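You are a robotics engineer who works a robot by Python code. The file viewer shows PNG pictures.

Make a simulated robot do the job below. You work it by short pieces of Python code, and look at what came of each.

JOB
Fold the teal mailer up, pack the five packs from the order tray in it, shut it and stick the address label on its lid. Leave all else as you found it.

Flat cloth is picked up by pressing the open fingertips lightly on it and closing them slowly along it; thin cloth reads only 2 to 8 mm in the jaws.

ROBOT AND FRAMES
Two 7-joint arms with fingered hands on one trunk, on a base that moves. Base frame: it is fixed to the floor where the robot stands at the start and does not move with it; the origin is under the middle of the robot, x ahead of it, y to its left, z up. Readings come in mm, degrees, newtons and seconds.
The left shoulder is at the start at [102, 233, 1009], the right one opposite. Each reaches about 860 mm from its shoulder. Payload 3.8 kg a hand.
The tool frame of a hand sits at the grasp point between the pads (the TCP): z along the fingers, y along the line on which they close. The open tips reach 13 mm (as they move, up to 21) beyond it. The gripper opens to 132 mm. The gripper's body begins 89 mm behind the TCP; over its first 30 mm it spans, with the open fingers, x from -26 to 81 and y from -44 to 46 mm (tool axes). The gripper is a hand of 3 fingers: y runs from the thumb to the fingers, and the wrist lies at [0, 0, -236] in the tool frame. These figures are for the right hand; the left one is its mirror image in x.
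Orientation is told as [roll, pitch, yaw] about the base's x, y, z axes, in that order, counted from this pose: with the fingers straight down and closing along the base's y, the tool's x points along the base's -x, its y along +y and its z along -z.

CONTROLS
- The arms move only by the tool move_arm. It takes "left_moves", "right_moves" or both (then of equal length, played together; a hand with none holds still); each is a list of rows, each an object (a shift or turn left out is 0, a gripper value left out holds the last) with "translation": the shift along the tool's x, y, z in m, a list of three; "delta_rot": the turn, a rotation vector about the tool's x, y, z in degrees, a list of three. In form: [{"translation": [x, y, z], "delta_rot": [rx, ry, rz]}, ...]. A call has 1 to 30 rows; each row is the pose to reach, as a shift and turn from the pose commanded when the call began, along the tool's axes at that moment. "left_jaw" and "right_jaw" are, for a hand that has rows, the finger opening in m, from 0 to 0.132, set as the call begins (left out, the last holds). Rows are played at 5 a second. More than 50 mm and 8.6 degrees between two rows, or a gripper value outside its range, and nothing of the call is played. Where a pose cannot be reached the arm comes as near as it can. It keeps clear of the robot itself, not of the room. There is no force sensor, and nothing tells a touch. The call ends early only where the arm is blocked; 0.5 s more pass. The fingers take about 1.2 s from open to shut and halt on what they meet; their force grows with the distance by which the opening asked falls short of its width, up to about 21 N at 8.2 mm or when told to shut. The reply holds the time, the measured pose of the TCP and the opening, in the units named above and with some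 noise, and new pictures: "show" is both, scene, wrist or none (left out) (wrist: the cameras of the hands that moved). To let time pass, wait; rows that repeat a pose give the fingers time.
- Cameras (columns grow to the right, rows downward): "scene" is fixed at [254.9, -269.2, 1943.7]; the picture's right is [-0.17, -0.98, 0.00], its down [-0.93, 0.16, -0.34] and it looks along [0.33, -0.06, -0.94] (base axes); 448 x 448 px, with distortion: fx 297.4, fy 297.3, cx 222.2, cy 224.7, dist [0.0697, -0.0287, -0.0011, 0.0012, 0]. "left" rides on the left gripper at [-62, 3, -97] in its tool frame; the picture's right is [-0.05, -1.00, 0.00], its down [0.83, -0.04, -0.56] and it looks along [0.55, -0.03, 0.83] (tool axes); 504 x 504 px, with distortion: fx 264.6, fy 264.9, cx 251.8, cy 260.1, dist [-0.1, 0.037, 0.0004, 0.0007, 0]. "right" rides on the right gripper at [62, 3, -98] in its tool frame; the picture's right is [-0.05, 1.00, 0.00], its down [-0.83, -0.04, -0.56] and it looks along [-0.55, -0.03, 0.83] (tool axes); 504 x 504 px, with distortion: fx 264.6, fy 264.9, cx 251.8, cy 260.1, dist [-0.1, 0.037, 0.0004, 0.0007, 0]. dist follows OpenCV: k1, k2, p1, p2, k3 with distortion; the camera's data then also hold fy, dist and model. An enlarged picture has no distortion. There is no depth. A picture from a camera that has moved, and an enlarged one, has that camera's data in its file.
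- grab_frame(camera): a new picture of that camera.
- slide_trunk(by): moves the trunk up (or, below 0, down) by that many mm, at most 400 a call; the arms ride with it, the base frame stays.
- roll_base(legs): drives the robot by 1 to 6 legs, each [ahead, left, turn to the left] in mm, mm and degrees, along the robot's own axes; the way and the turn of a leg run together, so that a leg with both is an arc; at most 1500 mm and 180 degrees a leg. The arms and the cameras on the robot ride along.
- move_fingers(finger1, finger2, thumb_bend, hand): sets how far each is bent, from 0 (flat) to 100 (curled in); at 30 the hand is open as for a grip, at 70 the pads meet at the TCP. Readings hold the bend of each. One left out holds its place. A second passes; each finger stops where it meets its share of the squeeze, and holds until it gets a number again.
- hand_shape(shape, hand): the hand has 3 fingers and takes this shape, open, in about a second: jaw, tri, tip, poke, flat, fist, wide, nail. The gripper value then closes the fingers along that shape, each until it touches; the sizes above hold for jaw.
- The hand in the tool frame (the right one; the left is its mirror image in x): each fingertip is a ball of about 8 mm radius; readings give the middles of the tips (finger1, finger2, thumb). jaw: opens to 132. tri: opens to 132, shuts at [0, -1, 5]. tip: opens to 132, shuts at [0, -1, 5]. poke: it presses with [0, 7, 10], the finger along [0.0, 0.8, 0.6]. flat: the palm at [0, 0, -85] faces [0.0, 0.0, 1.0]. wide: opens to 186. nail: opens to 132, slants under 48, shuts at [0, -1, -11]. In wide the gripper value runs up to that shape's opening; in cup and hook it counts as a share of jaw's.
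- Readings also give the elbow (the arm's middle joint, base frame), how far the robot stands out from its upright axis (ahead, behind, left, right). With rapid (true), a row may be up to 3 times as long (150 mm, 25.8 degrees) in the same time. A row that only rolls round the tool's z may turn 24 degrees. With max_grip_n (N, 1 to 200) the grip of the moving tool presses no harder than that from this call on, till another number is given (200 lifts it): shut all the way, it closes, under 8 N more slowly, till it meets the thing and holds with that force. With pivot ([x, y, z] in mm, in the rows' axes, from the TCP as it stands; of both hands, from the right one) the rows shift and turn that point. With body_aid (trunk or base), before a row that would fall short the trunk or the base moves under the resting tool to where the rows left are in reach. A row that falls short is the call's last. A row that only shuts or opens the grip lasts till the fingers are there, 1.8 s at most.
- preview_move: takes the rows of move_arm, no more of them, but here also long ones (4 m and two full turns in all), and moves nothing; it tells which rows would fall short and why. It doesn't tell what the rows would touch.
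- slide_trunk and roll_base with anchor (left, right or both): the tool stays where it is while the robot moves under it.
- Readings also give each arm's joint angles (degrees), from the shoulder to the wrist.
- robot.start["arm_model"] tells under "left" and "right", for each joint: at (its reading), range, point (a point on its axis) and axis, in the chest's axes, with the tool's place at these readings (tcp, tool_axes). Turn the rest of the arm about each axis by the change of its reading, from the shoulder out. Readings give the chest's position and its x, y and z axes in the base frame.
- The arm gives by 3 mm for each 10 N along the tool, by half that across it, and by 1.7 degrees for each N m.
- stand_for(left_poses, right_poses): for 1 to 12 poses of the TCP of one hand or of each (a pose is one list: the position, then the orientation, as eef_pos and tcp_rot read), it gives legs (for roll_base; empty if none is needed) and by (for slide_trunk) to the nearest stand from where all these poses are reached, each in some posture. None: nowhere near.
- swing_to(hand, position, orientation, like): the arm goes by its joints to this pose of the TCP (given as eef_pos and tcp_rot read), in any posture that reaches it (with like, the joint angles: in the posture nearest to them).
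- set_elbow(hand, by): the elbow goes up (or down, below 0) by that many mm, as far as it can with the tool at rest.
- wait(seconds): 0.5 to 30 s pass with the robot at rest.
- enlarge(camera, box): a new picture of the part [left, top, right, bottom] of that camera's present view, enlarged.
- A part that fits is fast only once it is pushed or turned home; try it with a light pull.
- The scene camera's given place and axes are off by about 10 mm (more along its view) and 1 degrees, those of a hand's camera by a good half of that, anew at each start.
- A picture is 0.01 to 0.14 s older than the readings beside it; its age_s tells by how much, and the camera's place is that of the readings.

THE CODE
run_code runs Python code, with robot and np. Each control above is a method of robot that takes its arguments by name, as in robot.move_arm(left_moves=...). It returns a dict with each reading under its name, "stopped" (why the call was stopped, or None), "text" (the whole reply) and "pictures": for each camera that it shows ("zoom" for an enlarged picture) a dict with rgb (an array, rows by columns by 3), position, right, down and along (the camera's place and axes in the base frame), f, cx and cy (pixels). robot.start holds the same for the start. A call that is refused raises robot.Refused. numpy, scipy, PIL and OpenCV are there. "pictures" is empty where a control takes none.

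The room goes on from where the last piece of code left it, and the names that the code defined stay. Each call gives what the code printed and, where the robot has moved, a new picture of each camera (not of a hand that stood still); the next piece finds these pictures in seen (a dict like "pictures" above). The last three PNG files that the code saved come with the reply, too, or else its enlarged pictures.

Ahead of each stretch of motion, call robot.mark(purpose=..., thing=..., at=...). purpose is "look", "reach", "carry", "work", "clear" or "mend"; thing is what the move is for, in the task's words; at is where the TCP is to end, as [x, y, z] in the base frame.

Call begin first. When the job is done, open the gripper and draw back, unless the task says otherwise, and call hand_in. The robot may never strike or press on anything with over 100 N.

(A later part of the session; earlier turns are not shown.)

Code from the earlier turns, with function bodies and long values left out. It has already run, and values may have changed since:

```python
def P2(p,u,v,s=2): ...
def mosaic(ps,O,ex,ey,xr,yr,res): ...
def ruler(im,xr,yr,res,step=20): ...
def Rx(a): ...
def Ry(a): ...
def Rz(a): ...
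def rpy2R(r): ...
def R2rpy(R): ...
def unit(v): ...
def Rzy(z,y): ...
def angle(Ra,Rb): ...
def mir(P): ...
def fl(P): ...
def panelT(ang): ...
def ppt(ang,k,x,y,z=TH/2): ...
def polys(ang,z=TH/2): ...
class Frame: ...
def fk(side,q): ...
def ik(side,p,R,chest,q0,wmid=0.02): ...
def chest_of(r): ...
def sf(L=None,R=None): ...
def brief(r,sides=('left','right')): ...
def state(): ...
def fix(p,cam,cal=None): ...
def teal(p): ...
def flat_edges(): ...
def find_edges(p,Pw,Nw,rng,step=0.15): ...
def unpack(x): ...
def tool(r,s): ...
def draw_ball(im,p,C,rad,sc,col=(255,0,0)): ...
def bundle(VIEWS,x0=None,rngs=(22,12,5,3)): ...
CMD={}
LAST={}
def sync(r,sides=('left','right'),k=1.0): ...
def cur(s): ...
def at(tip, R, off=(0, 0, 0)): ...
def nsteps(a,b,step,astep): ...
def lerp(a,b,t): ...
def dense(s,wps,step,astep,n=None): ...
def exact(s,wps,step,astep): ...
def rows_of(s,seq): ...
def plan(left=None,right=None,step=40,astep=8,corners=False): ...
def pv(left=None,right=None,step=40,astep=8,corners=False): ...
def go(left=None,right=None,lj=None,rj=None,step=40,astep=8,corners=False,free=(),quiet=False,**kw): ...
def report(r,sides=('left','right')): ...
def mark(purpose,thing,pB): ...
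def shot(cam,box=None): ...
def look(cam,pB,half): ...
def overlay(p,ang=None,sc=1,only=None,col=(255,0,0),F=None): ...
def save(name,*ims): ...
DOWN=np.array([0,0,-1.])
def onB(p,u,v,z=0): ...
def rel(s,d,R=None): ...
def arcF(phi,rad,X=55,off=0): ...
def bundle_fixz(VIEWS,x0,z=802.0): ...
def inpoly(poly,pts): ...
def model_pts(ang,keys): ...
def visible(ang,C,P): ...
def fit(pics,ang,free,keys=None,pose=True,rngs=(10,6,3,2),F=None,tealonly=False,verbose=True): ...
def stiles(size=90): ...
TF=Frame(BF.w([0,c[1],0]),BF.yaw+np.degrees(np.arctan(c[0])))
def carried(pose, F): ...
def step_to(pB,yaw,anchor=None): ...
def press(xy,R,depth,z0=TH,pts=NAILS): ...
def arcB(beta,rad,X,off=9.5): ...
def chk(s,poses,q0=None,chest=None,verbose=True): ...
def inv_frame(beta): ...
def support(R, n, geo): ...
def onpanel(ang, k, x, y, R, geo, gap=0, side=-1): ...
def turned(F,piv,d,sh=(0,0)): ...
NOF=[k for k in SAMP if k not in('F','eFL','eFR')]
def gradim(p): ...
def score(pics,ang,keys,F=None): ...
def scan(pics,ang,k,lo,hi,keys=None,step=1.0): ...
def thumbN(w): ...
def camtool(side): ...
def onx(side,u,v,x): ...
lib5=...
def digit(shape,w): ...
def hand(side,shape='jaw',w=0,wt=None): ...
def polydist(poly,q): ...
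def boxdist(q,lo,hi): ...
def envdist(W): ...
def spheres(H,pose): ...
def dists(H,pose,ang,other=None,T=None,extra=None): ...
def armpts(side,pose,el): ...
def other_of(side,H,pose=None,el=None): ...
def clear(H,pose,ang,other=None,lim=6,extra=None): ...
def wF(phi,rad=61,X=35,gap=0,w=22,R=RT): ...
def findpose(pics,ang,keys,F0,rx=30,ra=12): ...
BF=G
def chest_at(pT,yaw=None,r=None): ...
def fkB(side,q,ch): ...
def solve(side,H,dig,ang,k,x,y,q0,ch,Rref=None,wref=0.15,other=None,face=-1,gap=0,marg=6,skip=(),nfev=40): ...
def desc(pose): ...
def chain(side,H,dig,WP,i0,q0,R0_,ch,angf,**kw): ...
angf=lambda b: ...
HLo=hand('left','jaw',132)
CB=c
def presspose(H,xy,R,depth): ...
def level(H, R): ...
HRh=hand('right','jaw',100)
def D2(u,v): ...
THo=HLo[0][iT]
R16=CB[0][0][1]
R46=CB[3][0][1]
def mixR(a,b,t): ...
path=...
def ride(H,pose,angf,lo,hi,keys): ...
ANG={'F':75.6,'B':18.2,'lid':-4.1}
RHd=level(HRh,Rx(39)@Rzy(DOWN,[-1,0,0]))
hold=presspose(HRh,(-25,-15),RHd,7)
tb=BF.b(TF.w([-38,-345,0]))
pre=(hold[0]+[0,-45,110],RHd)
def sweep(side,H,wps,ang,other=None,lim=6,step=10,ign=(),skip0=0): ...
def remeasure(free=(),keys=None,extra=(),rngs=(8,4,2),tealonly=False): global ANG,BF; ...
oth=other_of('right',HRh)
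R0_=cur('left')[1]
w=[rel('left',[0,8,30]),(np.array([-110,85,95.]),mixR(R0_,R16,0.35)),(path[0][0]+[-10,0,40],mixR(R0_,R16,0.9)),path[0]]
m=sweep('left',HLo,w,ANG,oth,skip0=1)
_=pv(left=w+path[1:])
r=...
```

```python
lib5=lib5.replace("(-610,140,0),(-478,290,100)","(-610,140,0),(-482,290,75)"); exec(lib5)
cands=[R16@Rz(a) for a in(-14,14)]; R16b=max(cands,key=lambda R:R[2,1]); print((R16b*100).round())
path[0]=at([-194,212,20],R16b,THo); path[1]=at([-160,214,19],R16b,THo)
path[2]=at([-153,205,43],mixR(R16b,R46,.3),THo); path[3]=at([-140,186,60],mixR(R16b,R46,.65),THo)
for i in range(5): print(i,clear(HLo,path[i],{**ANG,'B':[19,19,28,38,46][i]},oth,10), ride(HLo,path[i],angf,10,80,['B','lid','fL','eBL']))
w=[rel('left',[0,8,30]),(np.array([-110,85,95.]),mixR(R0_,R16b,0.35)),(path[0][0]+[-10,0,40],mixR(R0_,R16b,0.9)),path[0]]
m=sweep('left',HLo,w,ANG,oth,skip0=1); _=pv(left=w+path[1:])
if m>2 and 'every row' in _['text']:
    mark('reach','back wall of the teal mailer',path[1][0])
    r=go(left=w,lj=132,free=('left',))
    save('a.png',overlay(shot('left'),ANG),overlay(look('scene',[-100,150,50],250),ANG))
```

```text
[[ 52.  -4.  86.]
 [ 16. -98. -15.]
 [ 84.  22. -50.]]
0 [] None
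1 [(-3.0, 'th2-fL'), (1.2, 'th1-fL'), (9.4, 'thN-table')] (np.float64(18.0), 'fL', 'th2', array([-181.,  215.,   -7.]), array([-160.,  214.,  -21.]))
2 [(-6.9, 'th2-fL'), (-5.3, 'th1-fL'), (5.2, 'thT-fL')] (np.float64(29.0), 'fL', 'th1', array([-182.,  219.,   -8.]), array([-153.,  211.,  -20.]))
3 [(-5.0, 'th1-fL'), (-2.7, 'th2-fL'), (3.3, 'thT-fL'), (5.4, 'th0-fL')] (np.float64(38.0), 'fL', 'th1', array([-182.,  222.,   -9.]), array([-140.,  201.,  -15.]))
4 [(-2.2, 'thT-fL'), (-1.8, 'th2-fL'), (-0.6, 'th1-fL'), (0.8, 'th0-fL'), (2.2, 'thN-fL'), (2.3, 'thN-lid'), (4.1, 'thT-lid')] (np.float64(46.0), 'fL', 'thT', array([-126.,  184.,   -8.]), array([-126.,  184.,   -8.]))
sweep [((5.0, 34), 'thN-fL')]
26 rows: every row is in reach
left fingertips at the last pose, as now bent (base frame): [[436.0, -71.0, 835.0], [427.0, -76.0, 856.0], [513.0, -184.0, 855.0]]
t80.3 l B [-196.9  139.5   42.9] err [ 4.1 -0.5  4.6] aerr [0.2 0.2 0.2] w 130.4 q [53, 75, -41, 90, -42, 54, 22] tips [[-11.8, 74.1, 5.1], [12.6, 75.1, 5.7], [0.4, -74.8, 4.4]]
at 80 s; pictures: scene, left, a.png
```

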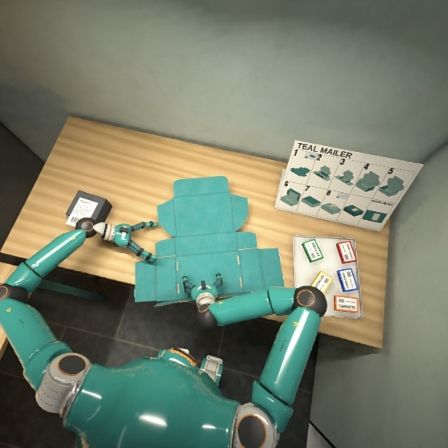

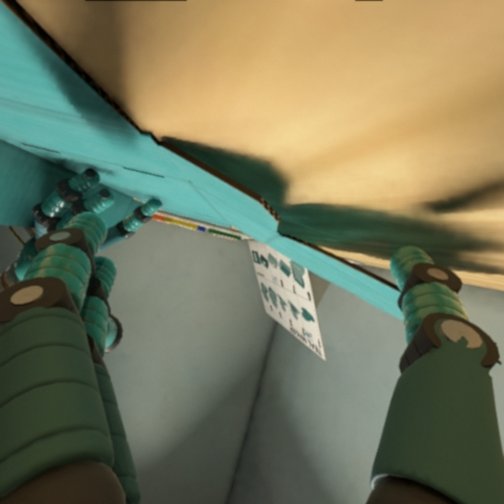

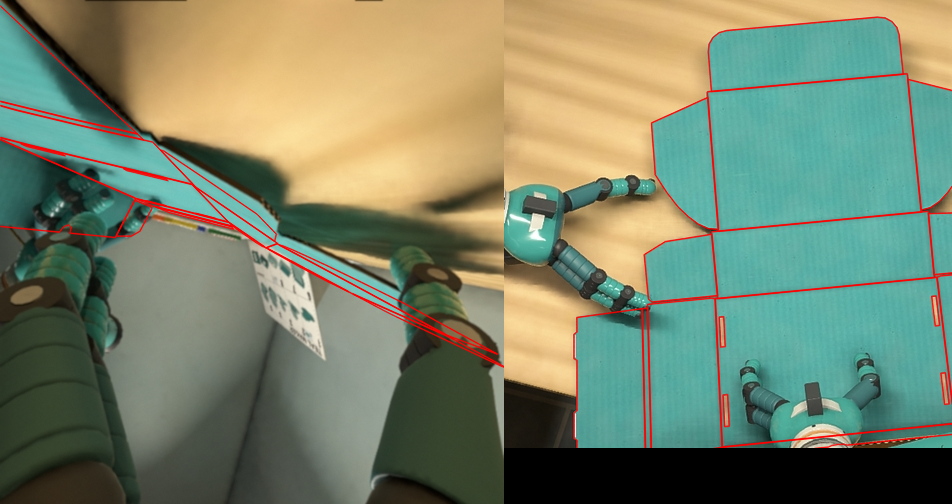

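```python
p,R=tool(LAST['r'],'left'); CMD['left']=(0.8*p+0.2*(CMD['left'][0]+BF.R@[1.5,-0.3,3.6]),CMD['left'][1])
mark('work','back wall of the teal mailer',path[-1][0])
r=go(left=[at([-186,213,17],R16b,THo),at([-162,214,17],R16b,THo)]+path[2:8],step=16,astep=5,corners=True)
a=shot('left'); s_=look('scene',[-30,100,100],250)
A1=scan([a,s_],{**ANG,'lid':0},'B',50,100,['lid','fL','fR','tuck','eBL','eBR','B'])
G,A1=fit([a,s_],A1,['B','lid','fL'],pose=False,keys=['lid','fL','fR','tuck','eBL','eBR','B'],rngs=(5,3,2))
save('a.png',overlay(a,A1),overlay(s_,A1))
```

```text
t84.6 l B [-162.7   62.3   59.4] err [-4.2  1.4  2.5] aerr [0.1 0.  0.4] w 131.4 q [64, 59, -42, 78, -45, 89, -9] tips [[-11.8, 74.1, 5.1], [12.6, 75.1, 5.7], [0.4, -74.8, 4.4]]
scan B [(72.0, 2148), (82.0, 599), (96.0, 481)]
fit n 319 inl 237 pose d [0. 0. 0.] {'B': 71.3, 'lid': -0.5, 'fL': 2.8}
at 85 s; pictures: scene, left, a.png
```

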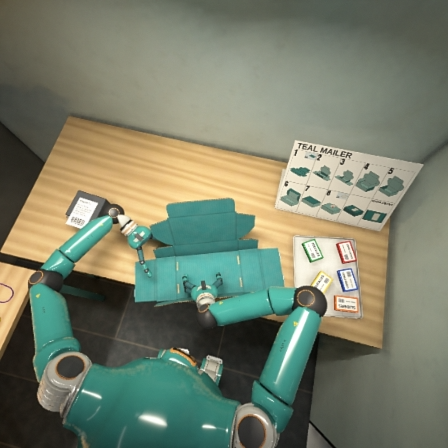

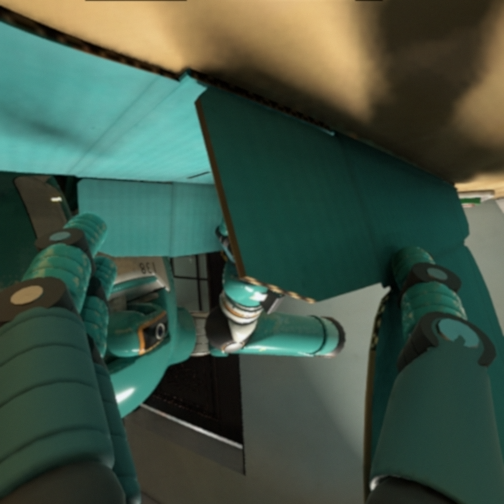

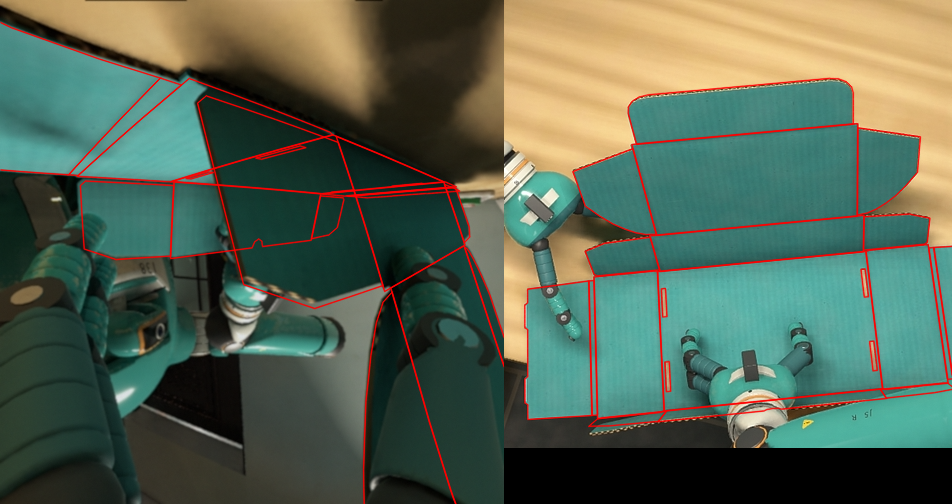

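```python
sync(LAST['r'],('left',),0.6)
r=go(left=[CB[7][0],CB[8][0],CB[9][0],lerp(CB[9][0],CB[10][0],0.4)],step=14,astep=5,corners=True)
a=shot('left'); s_=look('scene',[-30,0,100],280)
G,_=fit(stiles(),{**ANG,'B':124,'lid':0},[],keys=['oL','iL','oR','iR','rL','rR'],tealonly=True); BF=G
A1=scan([a,s_],{**ANG,'lid':0},'B',100,150,['lid','fL','fR','tuck','eBL','eBR','B'])
save('a.png',overlay(a,A1),overlay(s_,A1))
```

```text
t86.5 l B [-137.9    6.4   54. ] err [-1.5  0.9 -0.3] aerr [ 0.1 -0.2  0.1] w 131.8 q [61, 61, -44, 92, -46, 78, -4] tips [[-11.8, 74.1, 5.1], [12.6, 75.1, 5.7], [-0.2, -75.6, 5.7]]
fit n 162 inl 162 pose d [0.2 0.1 0. ] {}
scan B [(124.0, 2173), (104.0, 1166), (109.0, 740)]
at 86 s; pictures: scene, left, a.png
```

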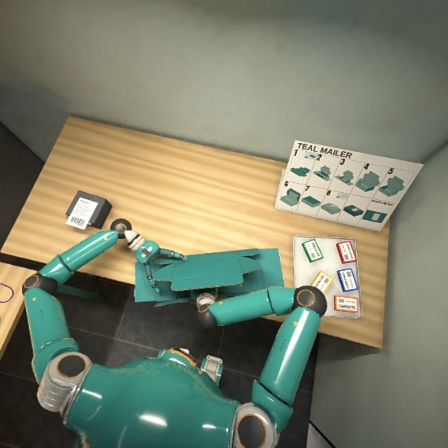

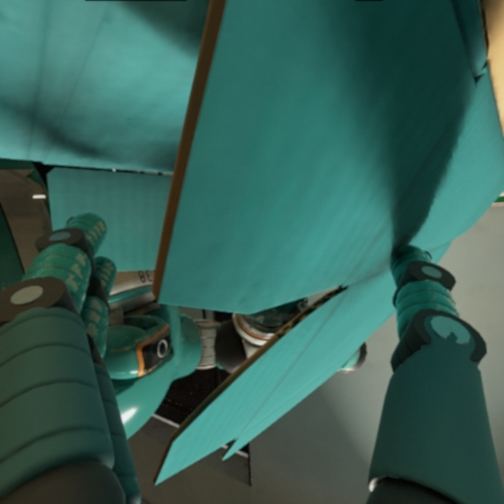

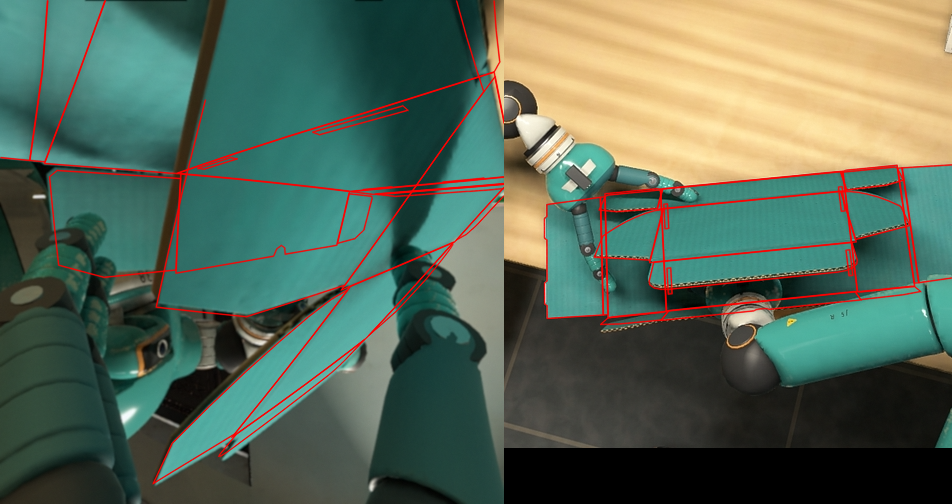

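```python
r=go(left=[CB[10][0],lerp(CB[10][0],CB[11][0],0.7)],step=8,astep=5,corners=True)
a=shot('left'); A1=scan([a],{**ANG,'lid':-15},'B',120,160,['eBL','B']); A1=scan([a],A1,'lid',-40,5,['lid','fL','tuck']); ia=overlay(a,A1)
mark('clear','back wall of the teal mailer',CB[5][0][0])
r=go(left=[CB[10][0],CB[9][0],CB[8][0],CB[7][0],CB[6][0],CB[5][0]],step=20,astep=6,corners=True)
a=shot('left'); s_=look('scene',[-30,80,100],280)
G,_=fit(stiles(),{**ANG,'B':68,'lid':0},[],keys=['oL','iL','oR','iR','rL','rR'],tealonly=True); BF=G
A1=scan([a,s_],{**ANG,'lid':0},'B',50,90,['eBL','eBR','B']); A1=scan([a,s_],A1,'lid',-25,15,['lid','fL','fR','tuck'])
save('a.png',ia,overlay(a,A1),overlay(s_,A1))
```

```text
t87.8 l B [-132.    -8.8   46.2] err [-1.4  1.3  2.8] aerr [ 0.5 -0.7  0.6] w 131.8 q [60, 61, -45, 96, -48, 75, -2] tips [[-11.8, 74.1, 5.1], [12.6, 75.1, 5.7], [0.0, -76.6, 4.5]]
scan B [(135.0, 91), (121.0, 40), (128.0, 16)]
scan lid [(-6.0, 602), (-9.0, 68), (-28.0, 53)]
t89.4 l B [-163.8   76.    53.5] err [-1.2  1.2  2. ] aerr [ 0.1  0.1 -0.3] w 131.8 q [67, 58, -44, 72, -45, 91, -11] tips [[-11.8, 74.1, 5.1], [12.6, 75.1, 5.7], [0.2, -74.4, 4.8]]
fit n 133 inl 129 pose d [-0.  -0.1  0. ] {}
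scan B [(62.0, 874), (60.0, 844), (74.0, 440)]
scan lid [(3.0, 1257), (1.0, 1227), (-24.0, 65)]
at 90 s; pictures: scene, left, a.png
```

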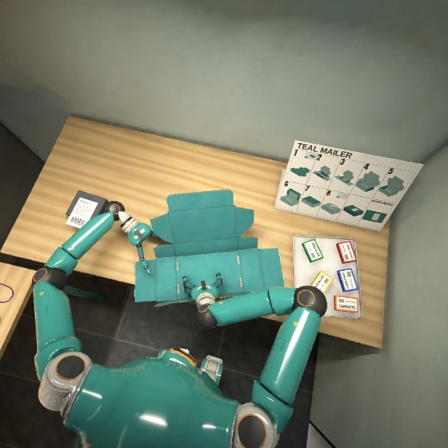

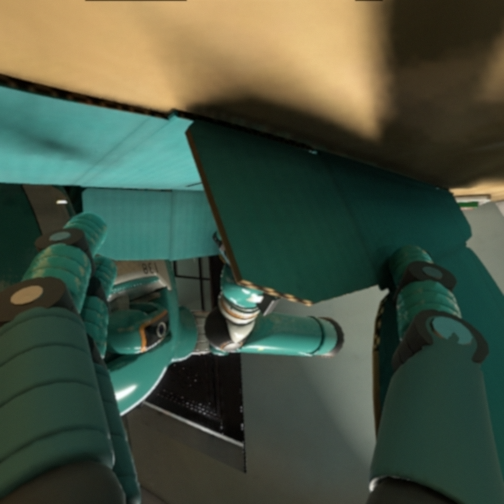

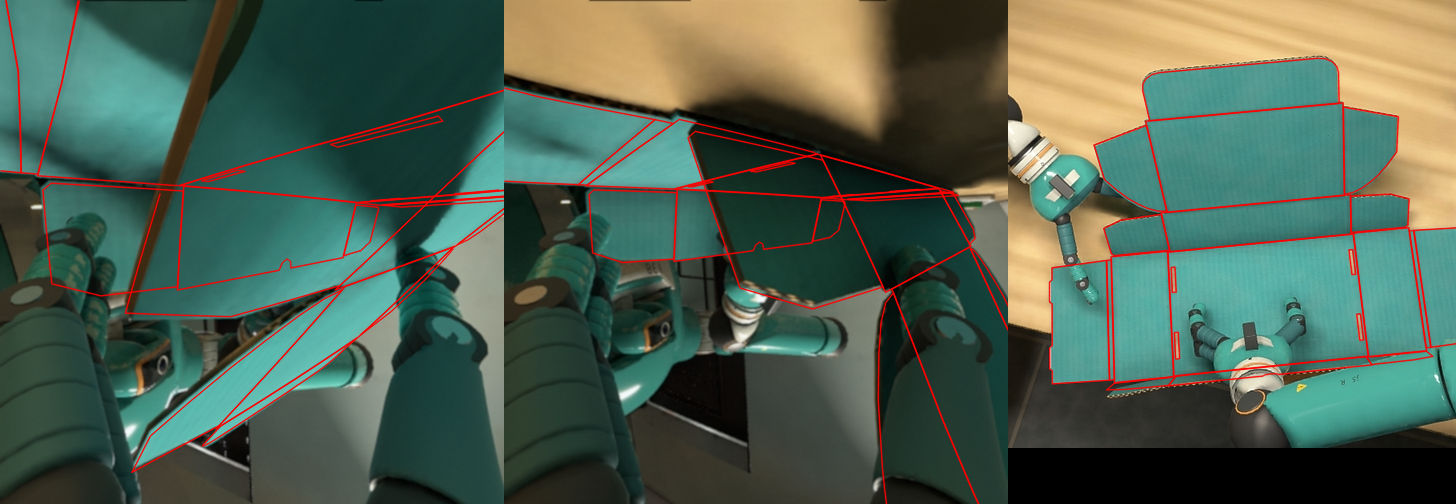

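```python
ANG={'F':75.0,'B':62,'lid':1}
GOAL2=Frame(TF.w([-40,59,0]),TF.yaw)
RP=Rx(8)@Rzy(DOWN,[0,1,0])
pinch=at(ppt({'F':77},'F',30,-81.7-46),RP,(0,0,5))
Rr0=cur('right')[1]
wr=[(np.array([-20,-22,60.]),mixR(Rr0,RP,0.22)),(np.array([5,-55,108.]),mixR(Rr0,RP,0.6)),(pinch[0]+[0,-6,55],RP)]
RE=Rzy([np.cos(np.radians(17)),0,-np.sin(np.radians(17))],[0,-1,0])   # left hand, level jaw, thumb at the back
print((RE*100).round(), 'camera at',RE@[-62,3,-97])
RE2=Rzy([np.cos(np.radians(17)),0,-np.sin(np.radians(17))],[0,1,0])
for R in(RE,RE2):
    for tip in([-190,150,40],[-80,90,55],[-190,-130,40]):
        ps=carried(at(tip,R),GOAL2); q,e,el=ik('left',BF.w(ps[0]),BF.R@ps[1],chest_of(LAST['r']),np.array(LAST['r']['left_joint angles'])*[1,1,1,1,1,1,0]+[0,0,0,0,0,0,0 if R is RE else -160]); print(tip,round(e,1),q.round())
m=sweep('right',hand('right','jaw',60),wr+[pinch],ANG,other_of('left',HLo),skip0=2); _=pv(right=wr+[pinch])
```

```text
[[  29.    0.   96.]
 [   0. -100.    0.]
 [  96.    0.  -29.]] camera at [-110.9   -3.   -30.9]
[-190, 150, 40] 0.0 [ 60.  57. -39.  65. -38.  74.  -6.]
[-80, 90, 55] 0.0 [ 54.  57. -38.  93. -47.  53.   9.]
[-190, -130, 40] 0.0 [  9.  92. -28. 124. -14.  44. -32.]
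[-190, 150, 40] 0.0 [  53.   35.    5.   65.  -78.   96. -172.]
[-80, 90, 55] 0.0 [  45.   41.  -15.   93.  -69.   70. -159.]
[-190, -130, 40] 0.0 [   2.   34.   18.  124.  -69.   89. -162.]
sweep []
14 rows: every row is in reach
right fingertips at the last pose, as now bent (base frame): [[436.0, -269.0, 855.0], [434.0, -293.0, 854.0], [319.0, -271.0, 840.0]]
at 90 s; pictures: scene
```

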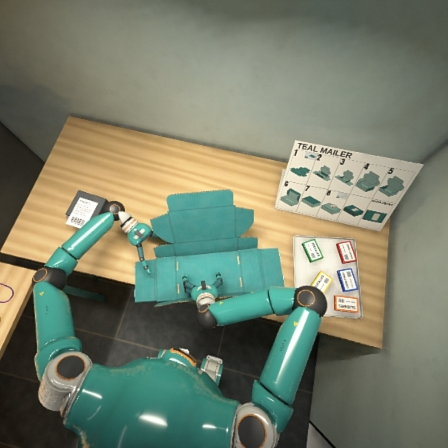

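```python
def RE(tilt,yaw=0,roll=0,s=1):   # level jaw pointing to the box's middle from side s (1: left hand), thumb at the back
    return Rz(s*yaw)@Rzy([s*np.cos(np.radians(tilt)),0,-np.sin(np.radians(tilt))],[0,-1,0])@Rz(s*roll)
stand=carried(at([-240,175,62],RE(27)),GOAL2); print(desc(stand))
pl,Rl=cur('left')
wl=[(pl+[-35,12,0],Rl),(pl+[-80,30,8],mixR(Rl,stand[1],0.3)),(np.array([-290,100,70.]),mixR(Rl,stand[1],0.8)),stand]
m=sweep('left',HLo,wl,ANG,None,skip0=1); _=pv(left=wl,right=wr)
print(clear(hand('left','jaw',70),at([-240,175,62],RE(27)),ANG,lim=15))
if m>1 and 'every row' in _['text']:
    mark('reach','front wall of the teal mailer',pinch[0])
    r=go(left=wl,right=wr,rj=60,free=('left','right'))
    a=shot('right'); st=remeasure(['B','lid','F'],extra=[a],rngs=(6,3,2))
    save('a.png',overlay(a,ANG),overlay(look('scene',[-30,80,100],300),ANG))
```

```text
p[-196  205   62] z[ 84 -30 -45] y[-33 -94   0]
sweep [((3.0, 15), 'cam-disp'), ((5.4, 1), 'thT-B'), ((5.4, 1), 'thT-eBL')]
12 rows: every row is in reach
left fingertips at the last pose, as now bent (base frame): [[626.0, -47.0, 850.0], [620.0, -57.0, 872.0], [759.0, -114.0, 861.0]]
right fingertips at the last pose, as now bent (base frame): [[430.0, -268.0, 910.0], [428.0, -292.0, 909.0], [313.0, -271.0, 895.0]]
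[]
t92.4 l B [-194.3  205.1   60.8] err [ 1.8  0.2 -1.2] aerr [-0.  -0.1 -0.3] w 131.8 q [68, 61, -42, 58, -44, 81, -2] tips [[-11.8, 74.1, 5.1], [12.6, 75.1, 5.7], [-0.3, -74.9, 2.9]]
t92.4 r B [ 29.1 -98.2 106.1] err [-0.9  0.6  0.5] aerr [0.2 0.  0.1] w 59.6 q [106, 56, -70, 133, 87, -88, 82] tips [[12.1, 38.3, 4.9], [-12.5, 38.5, 4.5], [0.1, -38.1, 3.4]]
fit n 861 inl 688 pose d [-0.1 -0.3 -0. ] {'B': 55.2, 'lid': -0.5, 'F': 74.9}
at 92 s; pictures: scene, right, left, a.png
```

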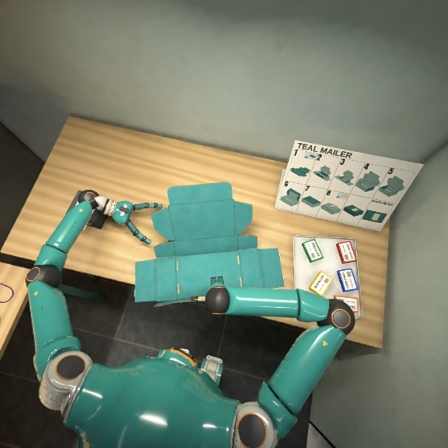

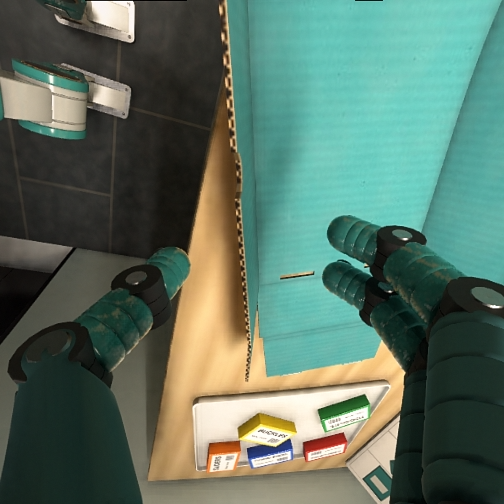

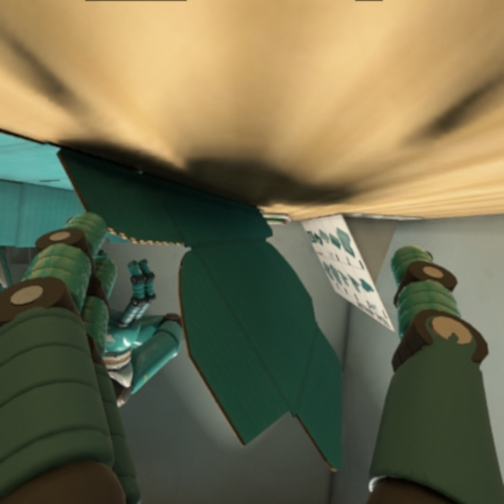

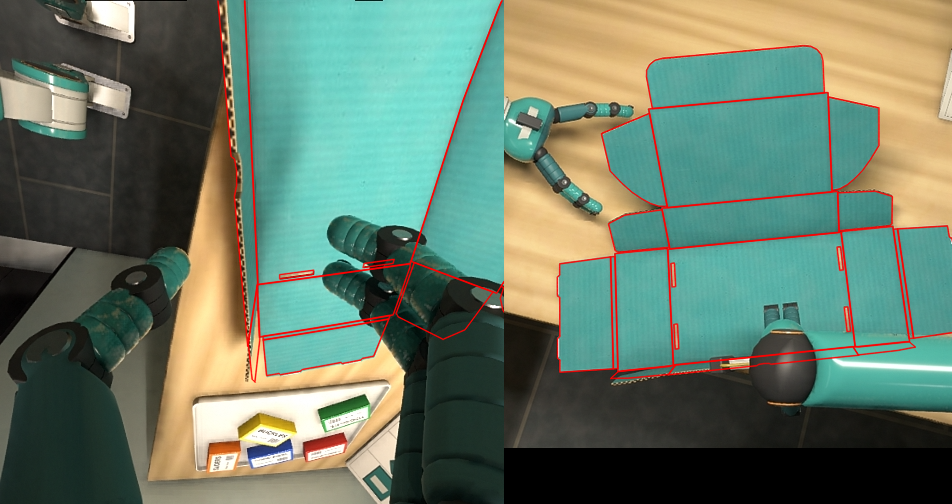

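```python
ANG=scan(st+[a],ANG,'F',60,85,['F','eFR','eFL'],step=0.5)
pinch=at(ppt({'F':76},'F',30,-81.7-46),RP,(0,0,5))
r=go(right=[pinch],rj=36,step=25)
r=go(right=[pinch],rj=0,max_grip_n=200)
print(r['right_bend'])
a=shot('right'); save('a.png',overlay(a,{**ANG,'F':78}))
```

```text
scan F [(83.0, 829), (77.5, 785), (68.5, 649)]
t93.5 r B [ 29.4 -93.1  47.8] err [-0.6  0.4 -2.6] aerr [ 0.1 -0.1  0.3] w 33.4 q [100, 54, -76, 132, 77, -85, 81] tips [[12.8, 23.1, 4.4], [-11.8, 23.3, 4.0], [-0.1, -21.2, 2.3]]
t95.2 r B [ 29.4 -93.1  48.2] err [-0.6  0.4 -2.2] aerr [0.4 0.  0.3] w 0.0 q [100, 54, -76, 132, 77, -85, 81] tips [[12.6, 7.0, 5.0], [-12.4, 6.8, 4.9], [-0.3, -7.3, 3.6]]
[71.0, 71.0, 70.0]
at 95 s; pictures: scene, right, a.png
```

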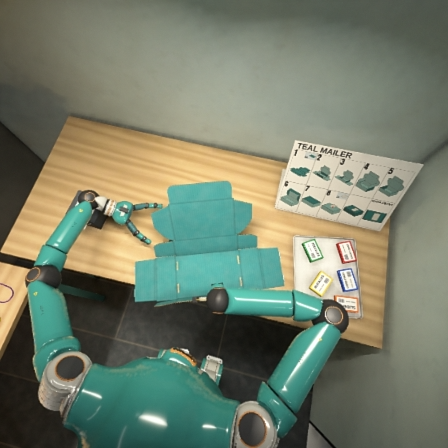

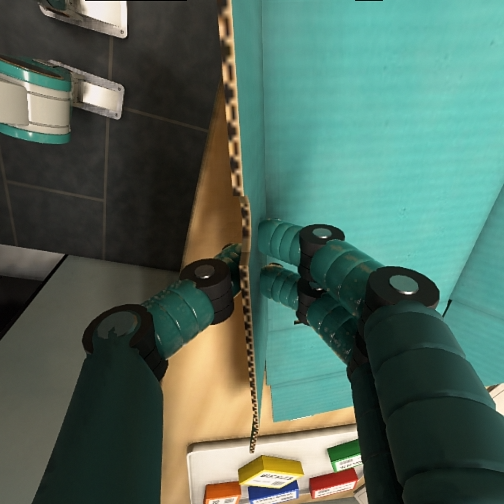

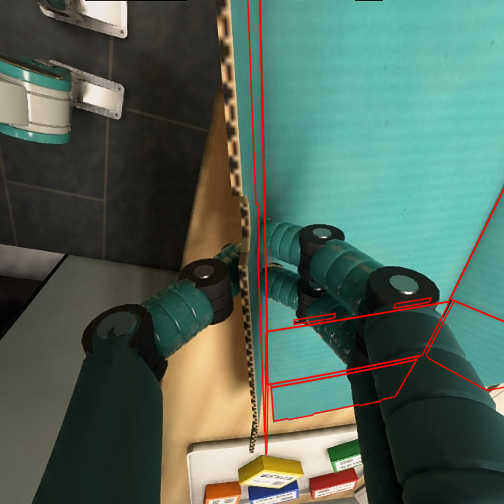

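```python
ANG['F']=73
pr=cur('right'); end=carried(pr,GOAL2)
mark('carry','teal mailer',end[0])
r=go(right=[end],step=12,astep=3.5)
BF=GOAL2
p=shot('scene',[100,150,310,360]); F1=findpose([p],ANG,['iL','iR','fL','fR','tuck','eBL','eBR'],BF,rx=12,ra=6); BF=F1
st=remeasure(['B','lid'],keys=NOF,extra=[shot('left')],rngs=(8,4,2)); print(TF.b(BF.O),BF.yaw-TF.yaw)
save('a.png',overlay(shot('right'),ANG),overlay(shot('left'),ANG),overlay(p,ANG))
```

```text
t97.1 r B [ -32.8 -137.9   48.2] err [-2.   0.  -2.2] aerr [0.2 0.  0.2] w 0.0 q [102, 40, -76, 136, 76, -93, 118] tips [[11.9, 5.1, 5.5], [-12.4, 6.8, 4.9], [-0.3, -7.3, 3.6]]
fit n 1016 inl 754 pose d [-3.1 -0.8 -0.4] {'B': 51.4, 'lid': -0.2}
[-43.1  58.1   0. ] 1.6337384330893876
at 97 s; pictures: scene, right, a.png
```

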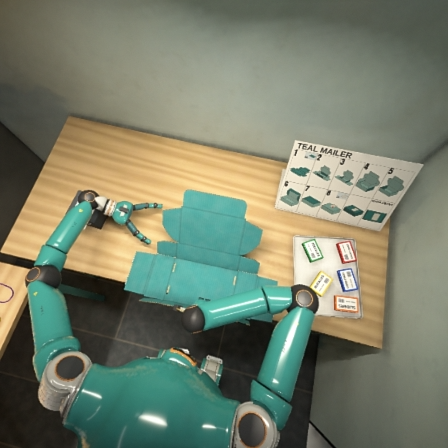

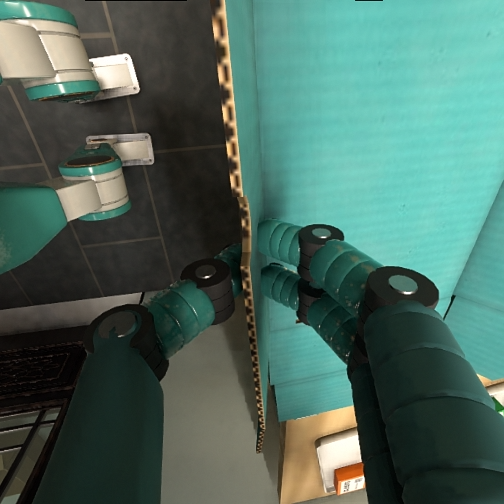

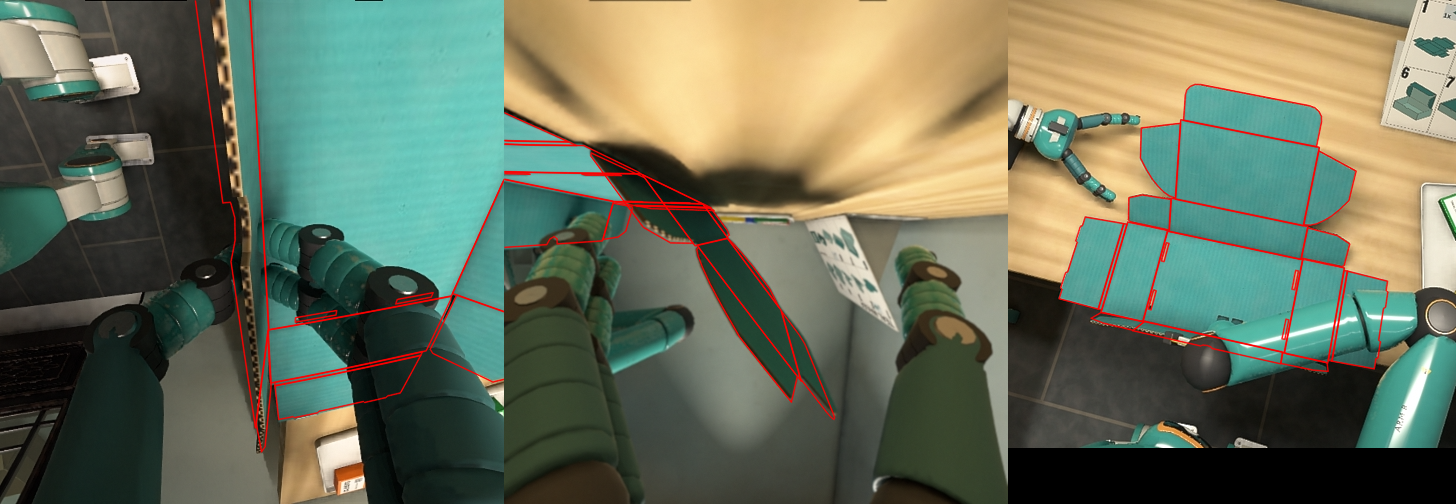

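```python
def tipgeo(H,digs):
    m=np.isin(H[2],[d+x for d in digs for x in 'TN']); c=H[0][np.isin(H[2],[d+'T' for d in digs])].mean(0)
    return [(c,0)]+[(p,r_) for p,r_ in zip(H[0][m],H[1][m])]
def show(H,pose,ang,oth=None,lim=5,pre=''): print(pre,desc(pose),clear(H,pose,ang,oth,lim)[:6])
HRp=hand('right','jaw',0); oth=other_of('right',HRp)
H60=hand('left','jaw',60); gF=tipgeo(H60,['f1','f2'])
EB=[]
for eps,rho,u,B,tilt,gap in[(0,58,54,51,30,7),(20,58,52,52,30,0),(45,56,46,53,28,0),(70,53,40,53,25,0),(95,50,36,52,22,0),(118,48,34,50,21,0)]:
    A={**ANG,'B':B,'eBL':eps}; ps=onpanel(A,'eBL',-122.5-rho,81.7+u,RE(tilt),gF,gap); EB.append(ps); show(H60,ps,A,oth,pre=eps)
for X,Y,z,tilt,B in[(-88,98,50,21,72),(-92,92,48,22,78),(-92,88,46,24,82)]:
    A={**ANG,'B':B,'eBL':165}; ps=at([X,Y,z],RE(tilt),(0,0,5)); show(hand('left','jaw',12),ps,A,oth,pre='bite')
```

```text
0 p[-185  172   31] z[ 87   0 -50] y[   0 -100    0] [(-6.0, 'f22-eBL'), (-1.7, 'f21-eBL')]
20 p[-187  149   47] z[ 87   0 -50] y[   0 -100    0] [(-4.9, 'f22-eBL'), (-0.0, 'f2T-eBL'), (0.4, 'f21-eBL'), (1.0, 'f2N-eBL')]
45 p[-181  127   55] z[ 88   0 -47] y[   0 -100    0] [(-0.0, 'f2N-eBL'), (2.3, 'f2T-eBL'), (4.1, 'f22-eBL')]
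70 p[-164  110   61] z[ 91   0 -42] y[   0 -100    0] [(-0.0, 'f2N-eBL'), (3.8, 'f2T-eBL')]
95 p[-139  102   63] z[ 93   0 -37] y[   0 -100    0] [(-0.0, 'f2N-eBL'), (0.1, 'thT-fL'), (0.7, 'th2-fL'), (2.9, 'f2T-eBL'), (2.9, 'th1-fL')]
118 p[-113  106   59] z[ 93   0 -36] y[   0 -100    0] [(-2.1, 'th0-fL'), (0.0, 'f2N-eBL'), (-0.0, 'th1-fL'), (0.4, 'f2T-eBL'), (0.8, 'f1N-eBL'), (1.3, 'f1T-eBL')]
bite p[-93  98  52] z[ 93   0 -36] y[   0 -100    0] [(-7.1, 'f1T-eBL'), (-2.7, 'f2T-eBL'), (-1.7, 'f1N-eBL'), (-0.7, 'f12-eBL'), (1.0, 'f1T-B'), (1.7, 'f2N-eBL')]
bite p[-97  92  50] z[ 93   0 -37] y[   0 -100    0] [(-4.5, 'f1T-eBL'), (-2.4, 'f2T-eBL'), (0.7, 'f1N-eBL'), (1.8, 'f12-eBL'), (2.5, 'f1T-B'), (2.8, 'f2N-eBL')]
bite p[-97  88  48] z[ 91   0 -41] y[   0 -100    0] [(-3.2, 'f1T-eBL'), (-2.8, 'f2T-eBL'), (2.6, 'f1N-eBL'), (3.0, 'f12-eBL'), (3.0, 'f2N-eBL'), (3.5, 'f22-eBL')]
at 97 s; pictures: none, as the robot has not moved
```

```python
H76=hand('left','jaw',76); gF=tipgeo(H76,['f1','f2']); EB=[]
for eps,rho,u,B,tilt,gap in[(0,58,54,51,30,14),(20,58,52,52,30,0),(45,56,46,53,28,0),(70,53,40,53,25,0),(95,50,36,52,22,0),(118,48,34,50,21,0)]:
    A={**ANG,'B':B,'eBL':eps}; EB.append(onpanel(A,'eBL',-122.5-rho,81.7+u,RE(tilt),gF,gap))
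EB[0]=(EB[0][0]+[0,0,7],EB[0][1])
w=[(EB[0][0]+[-42,0,8],EB[0][1]),EB[0]]
m=sweep('left',H76,w,ANG,oth); _=pv(left=w+EB[1:])
if m>0 and 'every row' in _['text']:
    mark('work','back left ear of the teal mailer',EB[-1][0])
    r=go(left=w+EB[1:],lj=76,step=20,corners=True)
    a=shot('left'); s_=look('scene',[-100,60,50],170)
    save('a.png',overlay(a,{**ANG,'eBL':118},only=['eBL','B']),overlay(s_,{**ANG,'eBL':118}))
```

```text
sweep [((2.2, 7), 'f22-eBL'), ((6.0, 7), 'f21-eBL')]
5 rows: every row is in reach
left fingertips at the last pose, as now bent (base frame): [[515.0, -133.0, 847.0], [511.0, -140.0, 869.0], [651.0, -194.0, 858.0]]
t100.6 l B [-112.8  113.3   57.3] err [ 0.2 -0.7 -1.4] aerr [-0.1  0.3 -0.3] w 76.7 q [58, 63, -42, 90, -43, 56, 8] tips [[-12.2, 46.4, 4.9], [11.9, 45.5, 5.5], [0.2, -47.2, 4.2]]
at 101 s; pictures: scene, left, a.png
```

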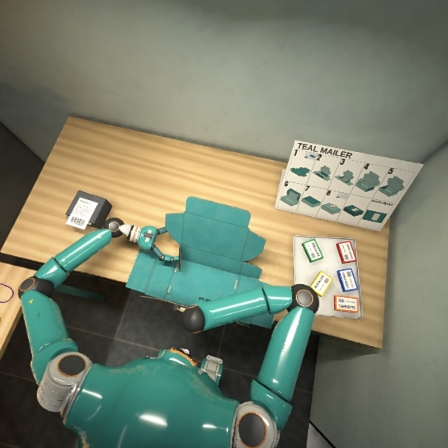

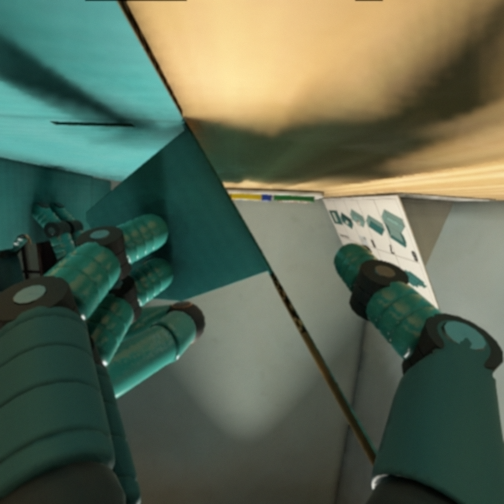

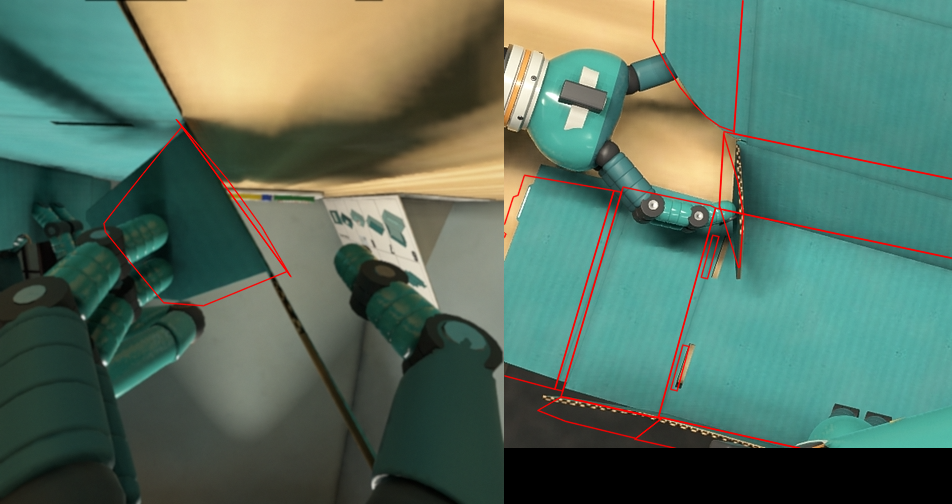

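```python
bite=at([-86,98,47],RE(23),(0,0,5))
r=go(left=[bite,bite],lj=0,step=8,max_grip_n=8,corners=True)
r=go(left=[bite],lj=0) if r['left_grip_width']>25 else r
a=shot('left'); s_=look('scene',[-100,60,50],170)
save('a.png',overlay(a),overlay(s_))
```

```text
t102.1 l B [-91.4  98.3  48.4] err [-0.8  0.3 -0.6] aerr [ 0.  -0.  -0.5] w 45.3 q [58, 63, -44, 94, -46, 51, 11] tips [[-12.5, 35.2, 5.1], [12.1, 28.3, 4.4], [-0.1, -30.8, 3.4]]
t102.8 l B [-91.3  98.4  48.6] err [-0.7  0.4 -0.4] aerr [-0.   0.  -0.5] w 36.0 q [58, 63, -44, 94, -46, 51, 11] tips [[-11.6, 26.6, 4.1], [12.3, 22.0, 4.0], [0.0, -21.5, 1.7]]
at 103 s; pictures: scene, left, a.png
```

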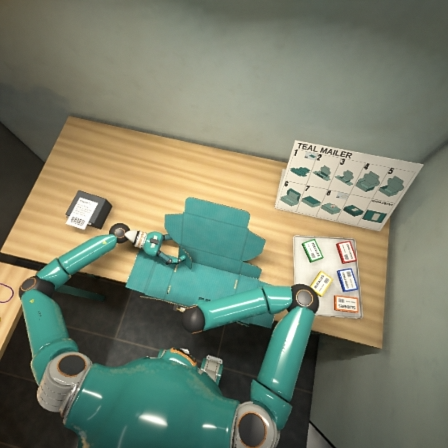

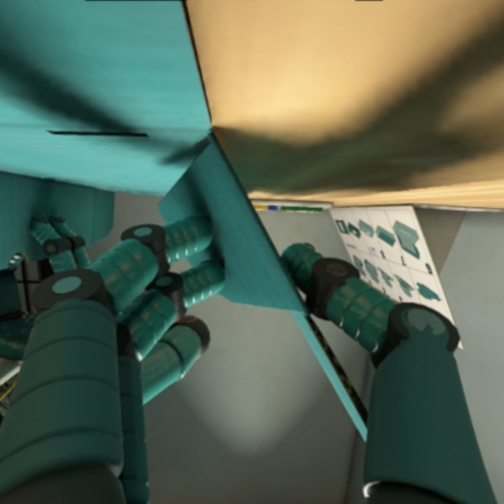

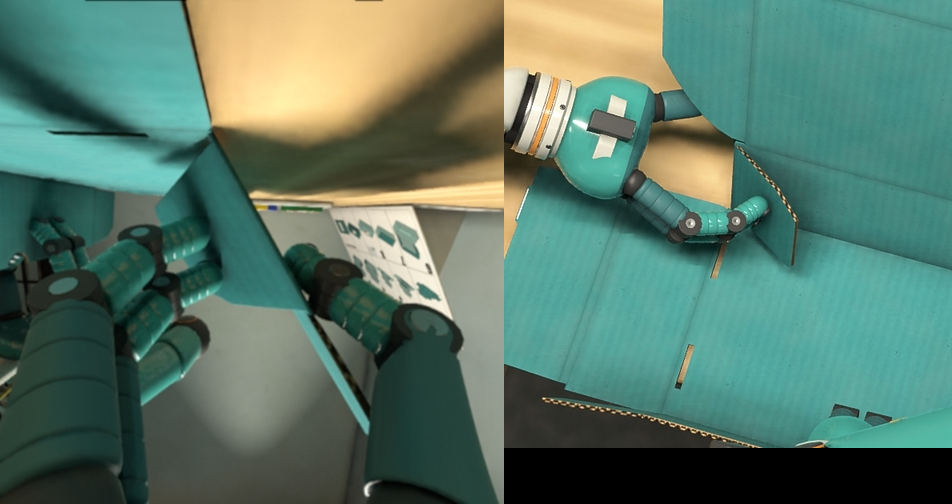

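```python
r=go(left=[bite,bite,bite],lj=0,max_grip_n=16,corners=True)
a=shot('left'); s_=look('scene',[-100,60,50],170)
SIDES=['oL','iL','oR','iR','rL','rR']
G,_=fit(stiles(),{**ANG,'B':65},[],keys=SIDES,tealonly=True,F=turned(BF,(30,-93),-4)); print(BF.b(G.O),G.yaw-BF.yaw); BF=G
A1=scan([a,s_],{**ANG,'eBL':160},'B',50,95,['lid','fL','B']); A1=scan([a,s_],A1,'eBL',120,181)
save('a.png',overlay(a,A1,only=['eBL','B']),overlay(s_,A1))
```

```text
t105.9 l B [-91.4  98.2  48.4] err [-0.8  0.2 -0.6] aerr [-0.  -0.2 -0.3] w 10.0 q [58, 63, -44, 94, -46, 51, 11] tips [[-11.8, 13.8, 4.1], [11.9, 7.6, 4.0], [0.0, -10.1, 2.6]]
fit n 89 inl 86 pose d [-1.4 -4.   0.3] {}
[ 4.9 -2.1  0. ] -3.677425142191762
scan B [(72.0, 373), (78.0, 137), (84.0, 124)]
scan eBL [(175.0, 223), (171.0, 176), (153.0, 4)]
at 106 s; pictures: scene, left, a.png
```

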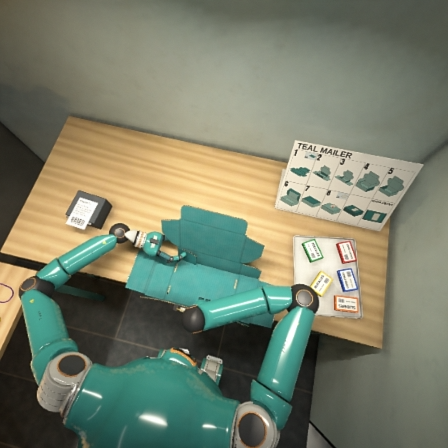

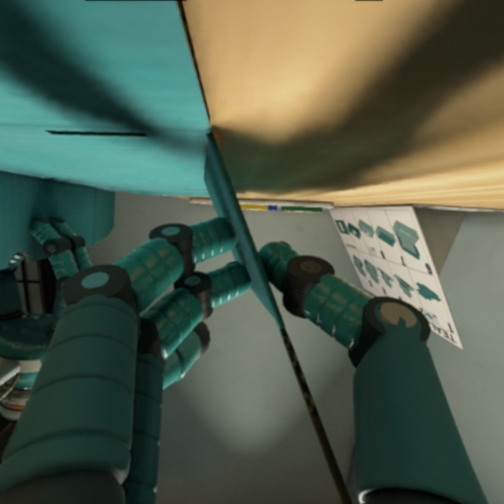

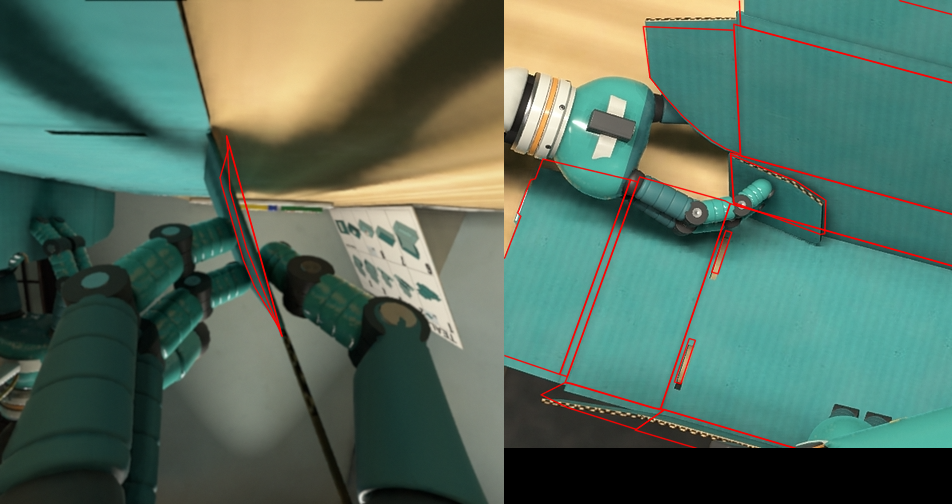

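```python
mark('reach','front left ear of the teal mailer',[-225,-170,48])
w=[at([-100,103,52],RE(23),(0,0,5)),at([-150,110,60],RE(24),(0,0,5)),at([-215,105,62],RE(26),(0,0,5)),at([-235,20,62],RE(28),(0,0,5)),at([-230,-165,50],RE(28),(0,0,5))]
_=pv(left=w)
r=go(left=[cur('left')]*2+w[:1],lj=76,corners=True,max_grip_n=200,quiet=True)
r=go(left=w[1:],step=35,free=('left',))
st=stiles(); p=shot('scene',[100,150,310,360])
G,_=fit(st,{**ANG,'B':55},[],keys=SIDES,tealonly=True); BF=G
ANG=scan(st,{**ANG,'lid':0},'B',40,80,['lid','fL','fR','tuck','eBR']); a=shot('left'); b=shot('right')
ANG=scan(st+[a],ANG,'eBL',40,110); ANG=scan(st+[a],ANG,'F',55,90,['F','eFL','eFR'])
G,ANG=fit(st+[a],ANG,['B','lid','F','eBL'],rngs=(4,2)); BF=G; print(TF.b(BF.O),BF.yaw-TF.yaw)
save('a.png',overlay(a,ANG),overlay(look('scene',[-60,30,50],250),ANG))
```

```text
11 rows: every row is in reach
left fingertips at the last pose, as now bent (base frame): [[376.0, 67.0, 842.0], [377.0, 54.0, 863.0], [396.0, 52.0, 853.0]]
t110.8 l B [-233.8 -165.2   53.3] err [ 0.6 -0.2  1. ] aerr [-0.1  0.1  0.1] w 76.1 q [2, 118, -30, 129, 6, 44, -54] tips [[-12.4, 46.0, 4.9], [11.8, 45.8, 5.6], [0.3, -47.5, 4.2]]
fit n 209 inl 209 pose d [ 0.  -2.7  0.8] {}
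scan B [(51.0, 2808), (69.0, 694), (45.0, 591)]
scan eBL [(95.0, 1368), (106.0, 827), (102.0, 760)]
scan F [(86.0, 1716), (81.0, 1119), (75.0, 867)]
fit n 1253 inl 994 pose d [ 0.1 -0.2  0. ] {'B': 52.8, 'lid': -1.6, 'F': 85.1, 'eBL': 94.2}
[-38.1  53.4   0. ] -1.27652949901875
at 111 s; pictures: scene, left, a.png
```

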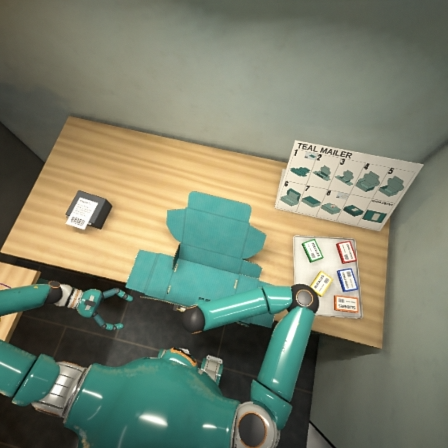

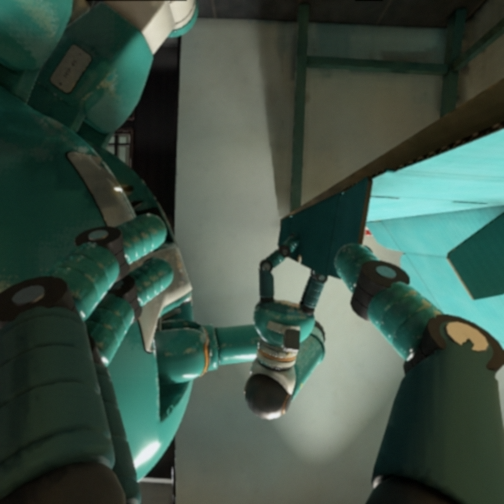

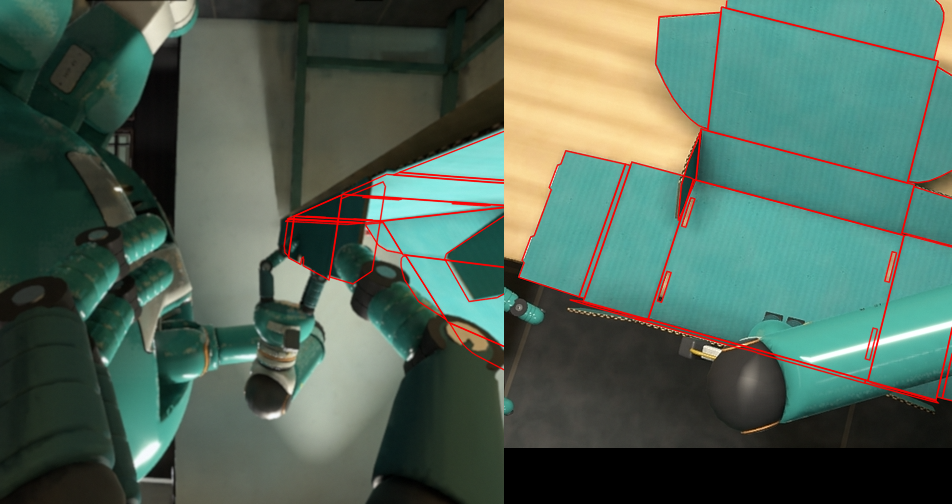

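```python
P,R=tool(LAST['r'],'right'); c=BF.b(P+R@[0,0,4.5]); ANG['F']=float(np.degrees(np.arctan2(c[2]-0.8,-81.7-c[1]))); print(c,ANG['F'])
oth=other_of('right',HRp); gT=tipgeo(H76,['th']); EF=[]
for eps,rho,u,tilt,gap in[(0,58,44,28,10),(20,58,44,28,0),(45,56,40,27,0),(70,53,38,25,0),(95,50,36,24,0),(120,48,35,24,0)]:
    A={**ANG,'eFL':eps}; EF.append(onpanel(A,'eFL',-122.5-rho,-81.7-u,RE(tilt),gT,gap)); show(H76,EF[-1],A,oth,pre=eps)
bite=at(ppt(ANG,'F',-86,-81.7-42)+[0,2,0],RE(24),(0,0,5)); show(hand('left','jaw',5),bite,{**ANG,'eFL':175},oth,pre='bite')
_=pv(left=EF+[bite])
```

```text
[ 28.2 -87.6  44. ] 82.21128148713474
0 p[-185 -153   44] z[ 88   0 -47] y[   0 -100    0] [(0.6, 'th2-eFL'), (1.7, 'th1-eFL')]
20 p[-185 -124   48] z[ 88   0 -47] y[   0 -100    0] [(-1.3, 'th2-eFL'), (-0.0, 'thN-eFL'), (0.8, 'thT-eFL'), (3.1, 'th1-eFL')]
45 p[-175 -103   47] z[ 89   0 -45] y[   0 -100    0] [(0.0, 'thN-eFL'), (3.3, 'thT-eFL')]
70 p[-157  -88   47] z[ 91   0 -42] y[   0 -100    0] [(-0.0, 'thN-eFL'), (3.9, 'thT-eFL')]
95 p[-134  -83   45] z[ 91   0 -41] y[   0 -100    0] [(0.0, 'thN-eFL'), (2.4, 'thT-eFL')]
120 p[-111  -87   44] z[ 91   0 -41] y[   0 -100    0] [(0.0, 'thT-eFL'), (0.8, 'thN-eFL')]
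bite p[-91 -85  44] z[ 91   0 -41] y[   0 -100    0] [(-1.7, 'f2T-F'), (0.6, 'thT-eFL'), (1.3, 'f1T-F'), (1.9, 'f2T-eFL'), (2.6, 'f22-F'), (3.8, 'thT-F')]
5 rows: every row is in reach
left fingertips at the last pose, as now bent (base frame): [[349.0, -84.0, 833.0], [345.0, -93.0, 855.0], [431.0, -128.0, 844.0]]
at 111 s; pictures: scene
```

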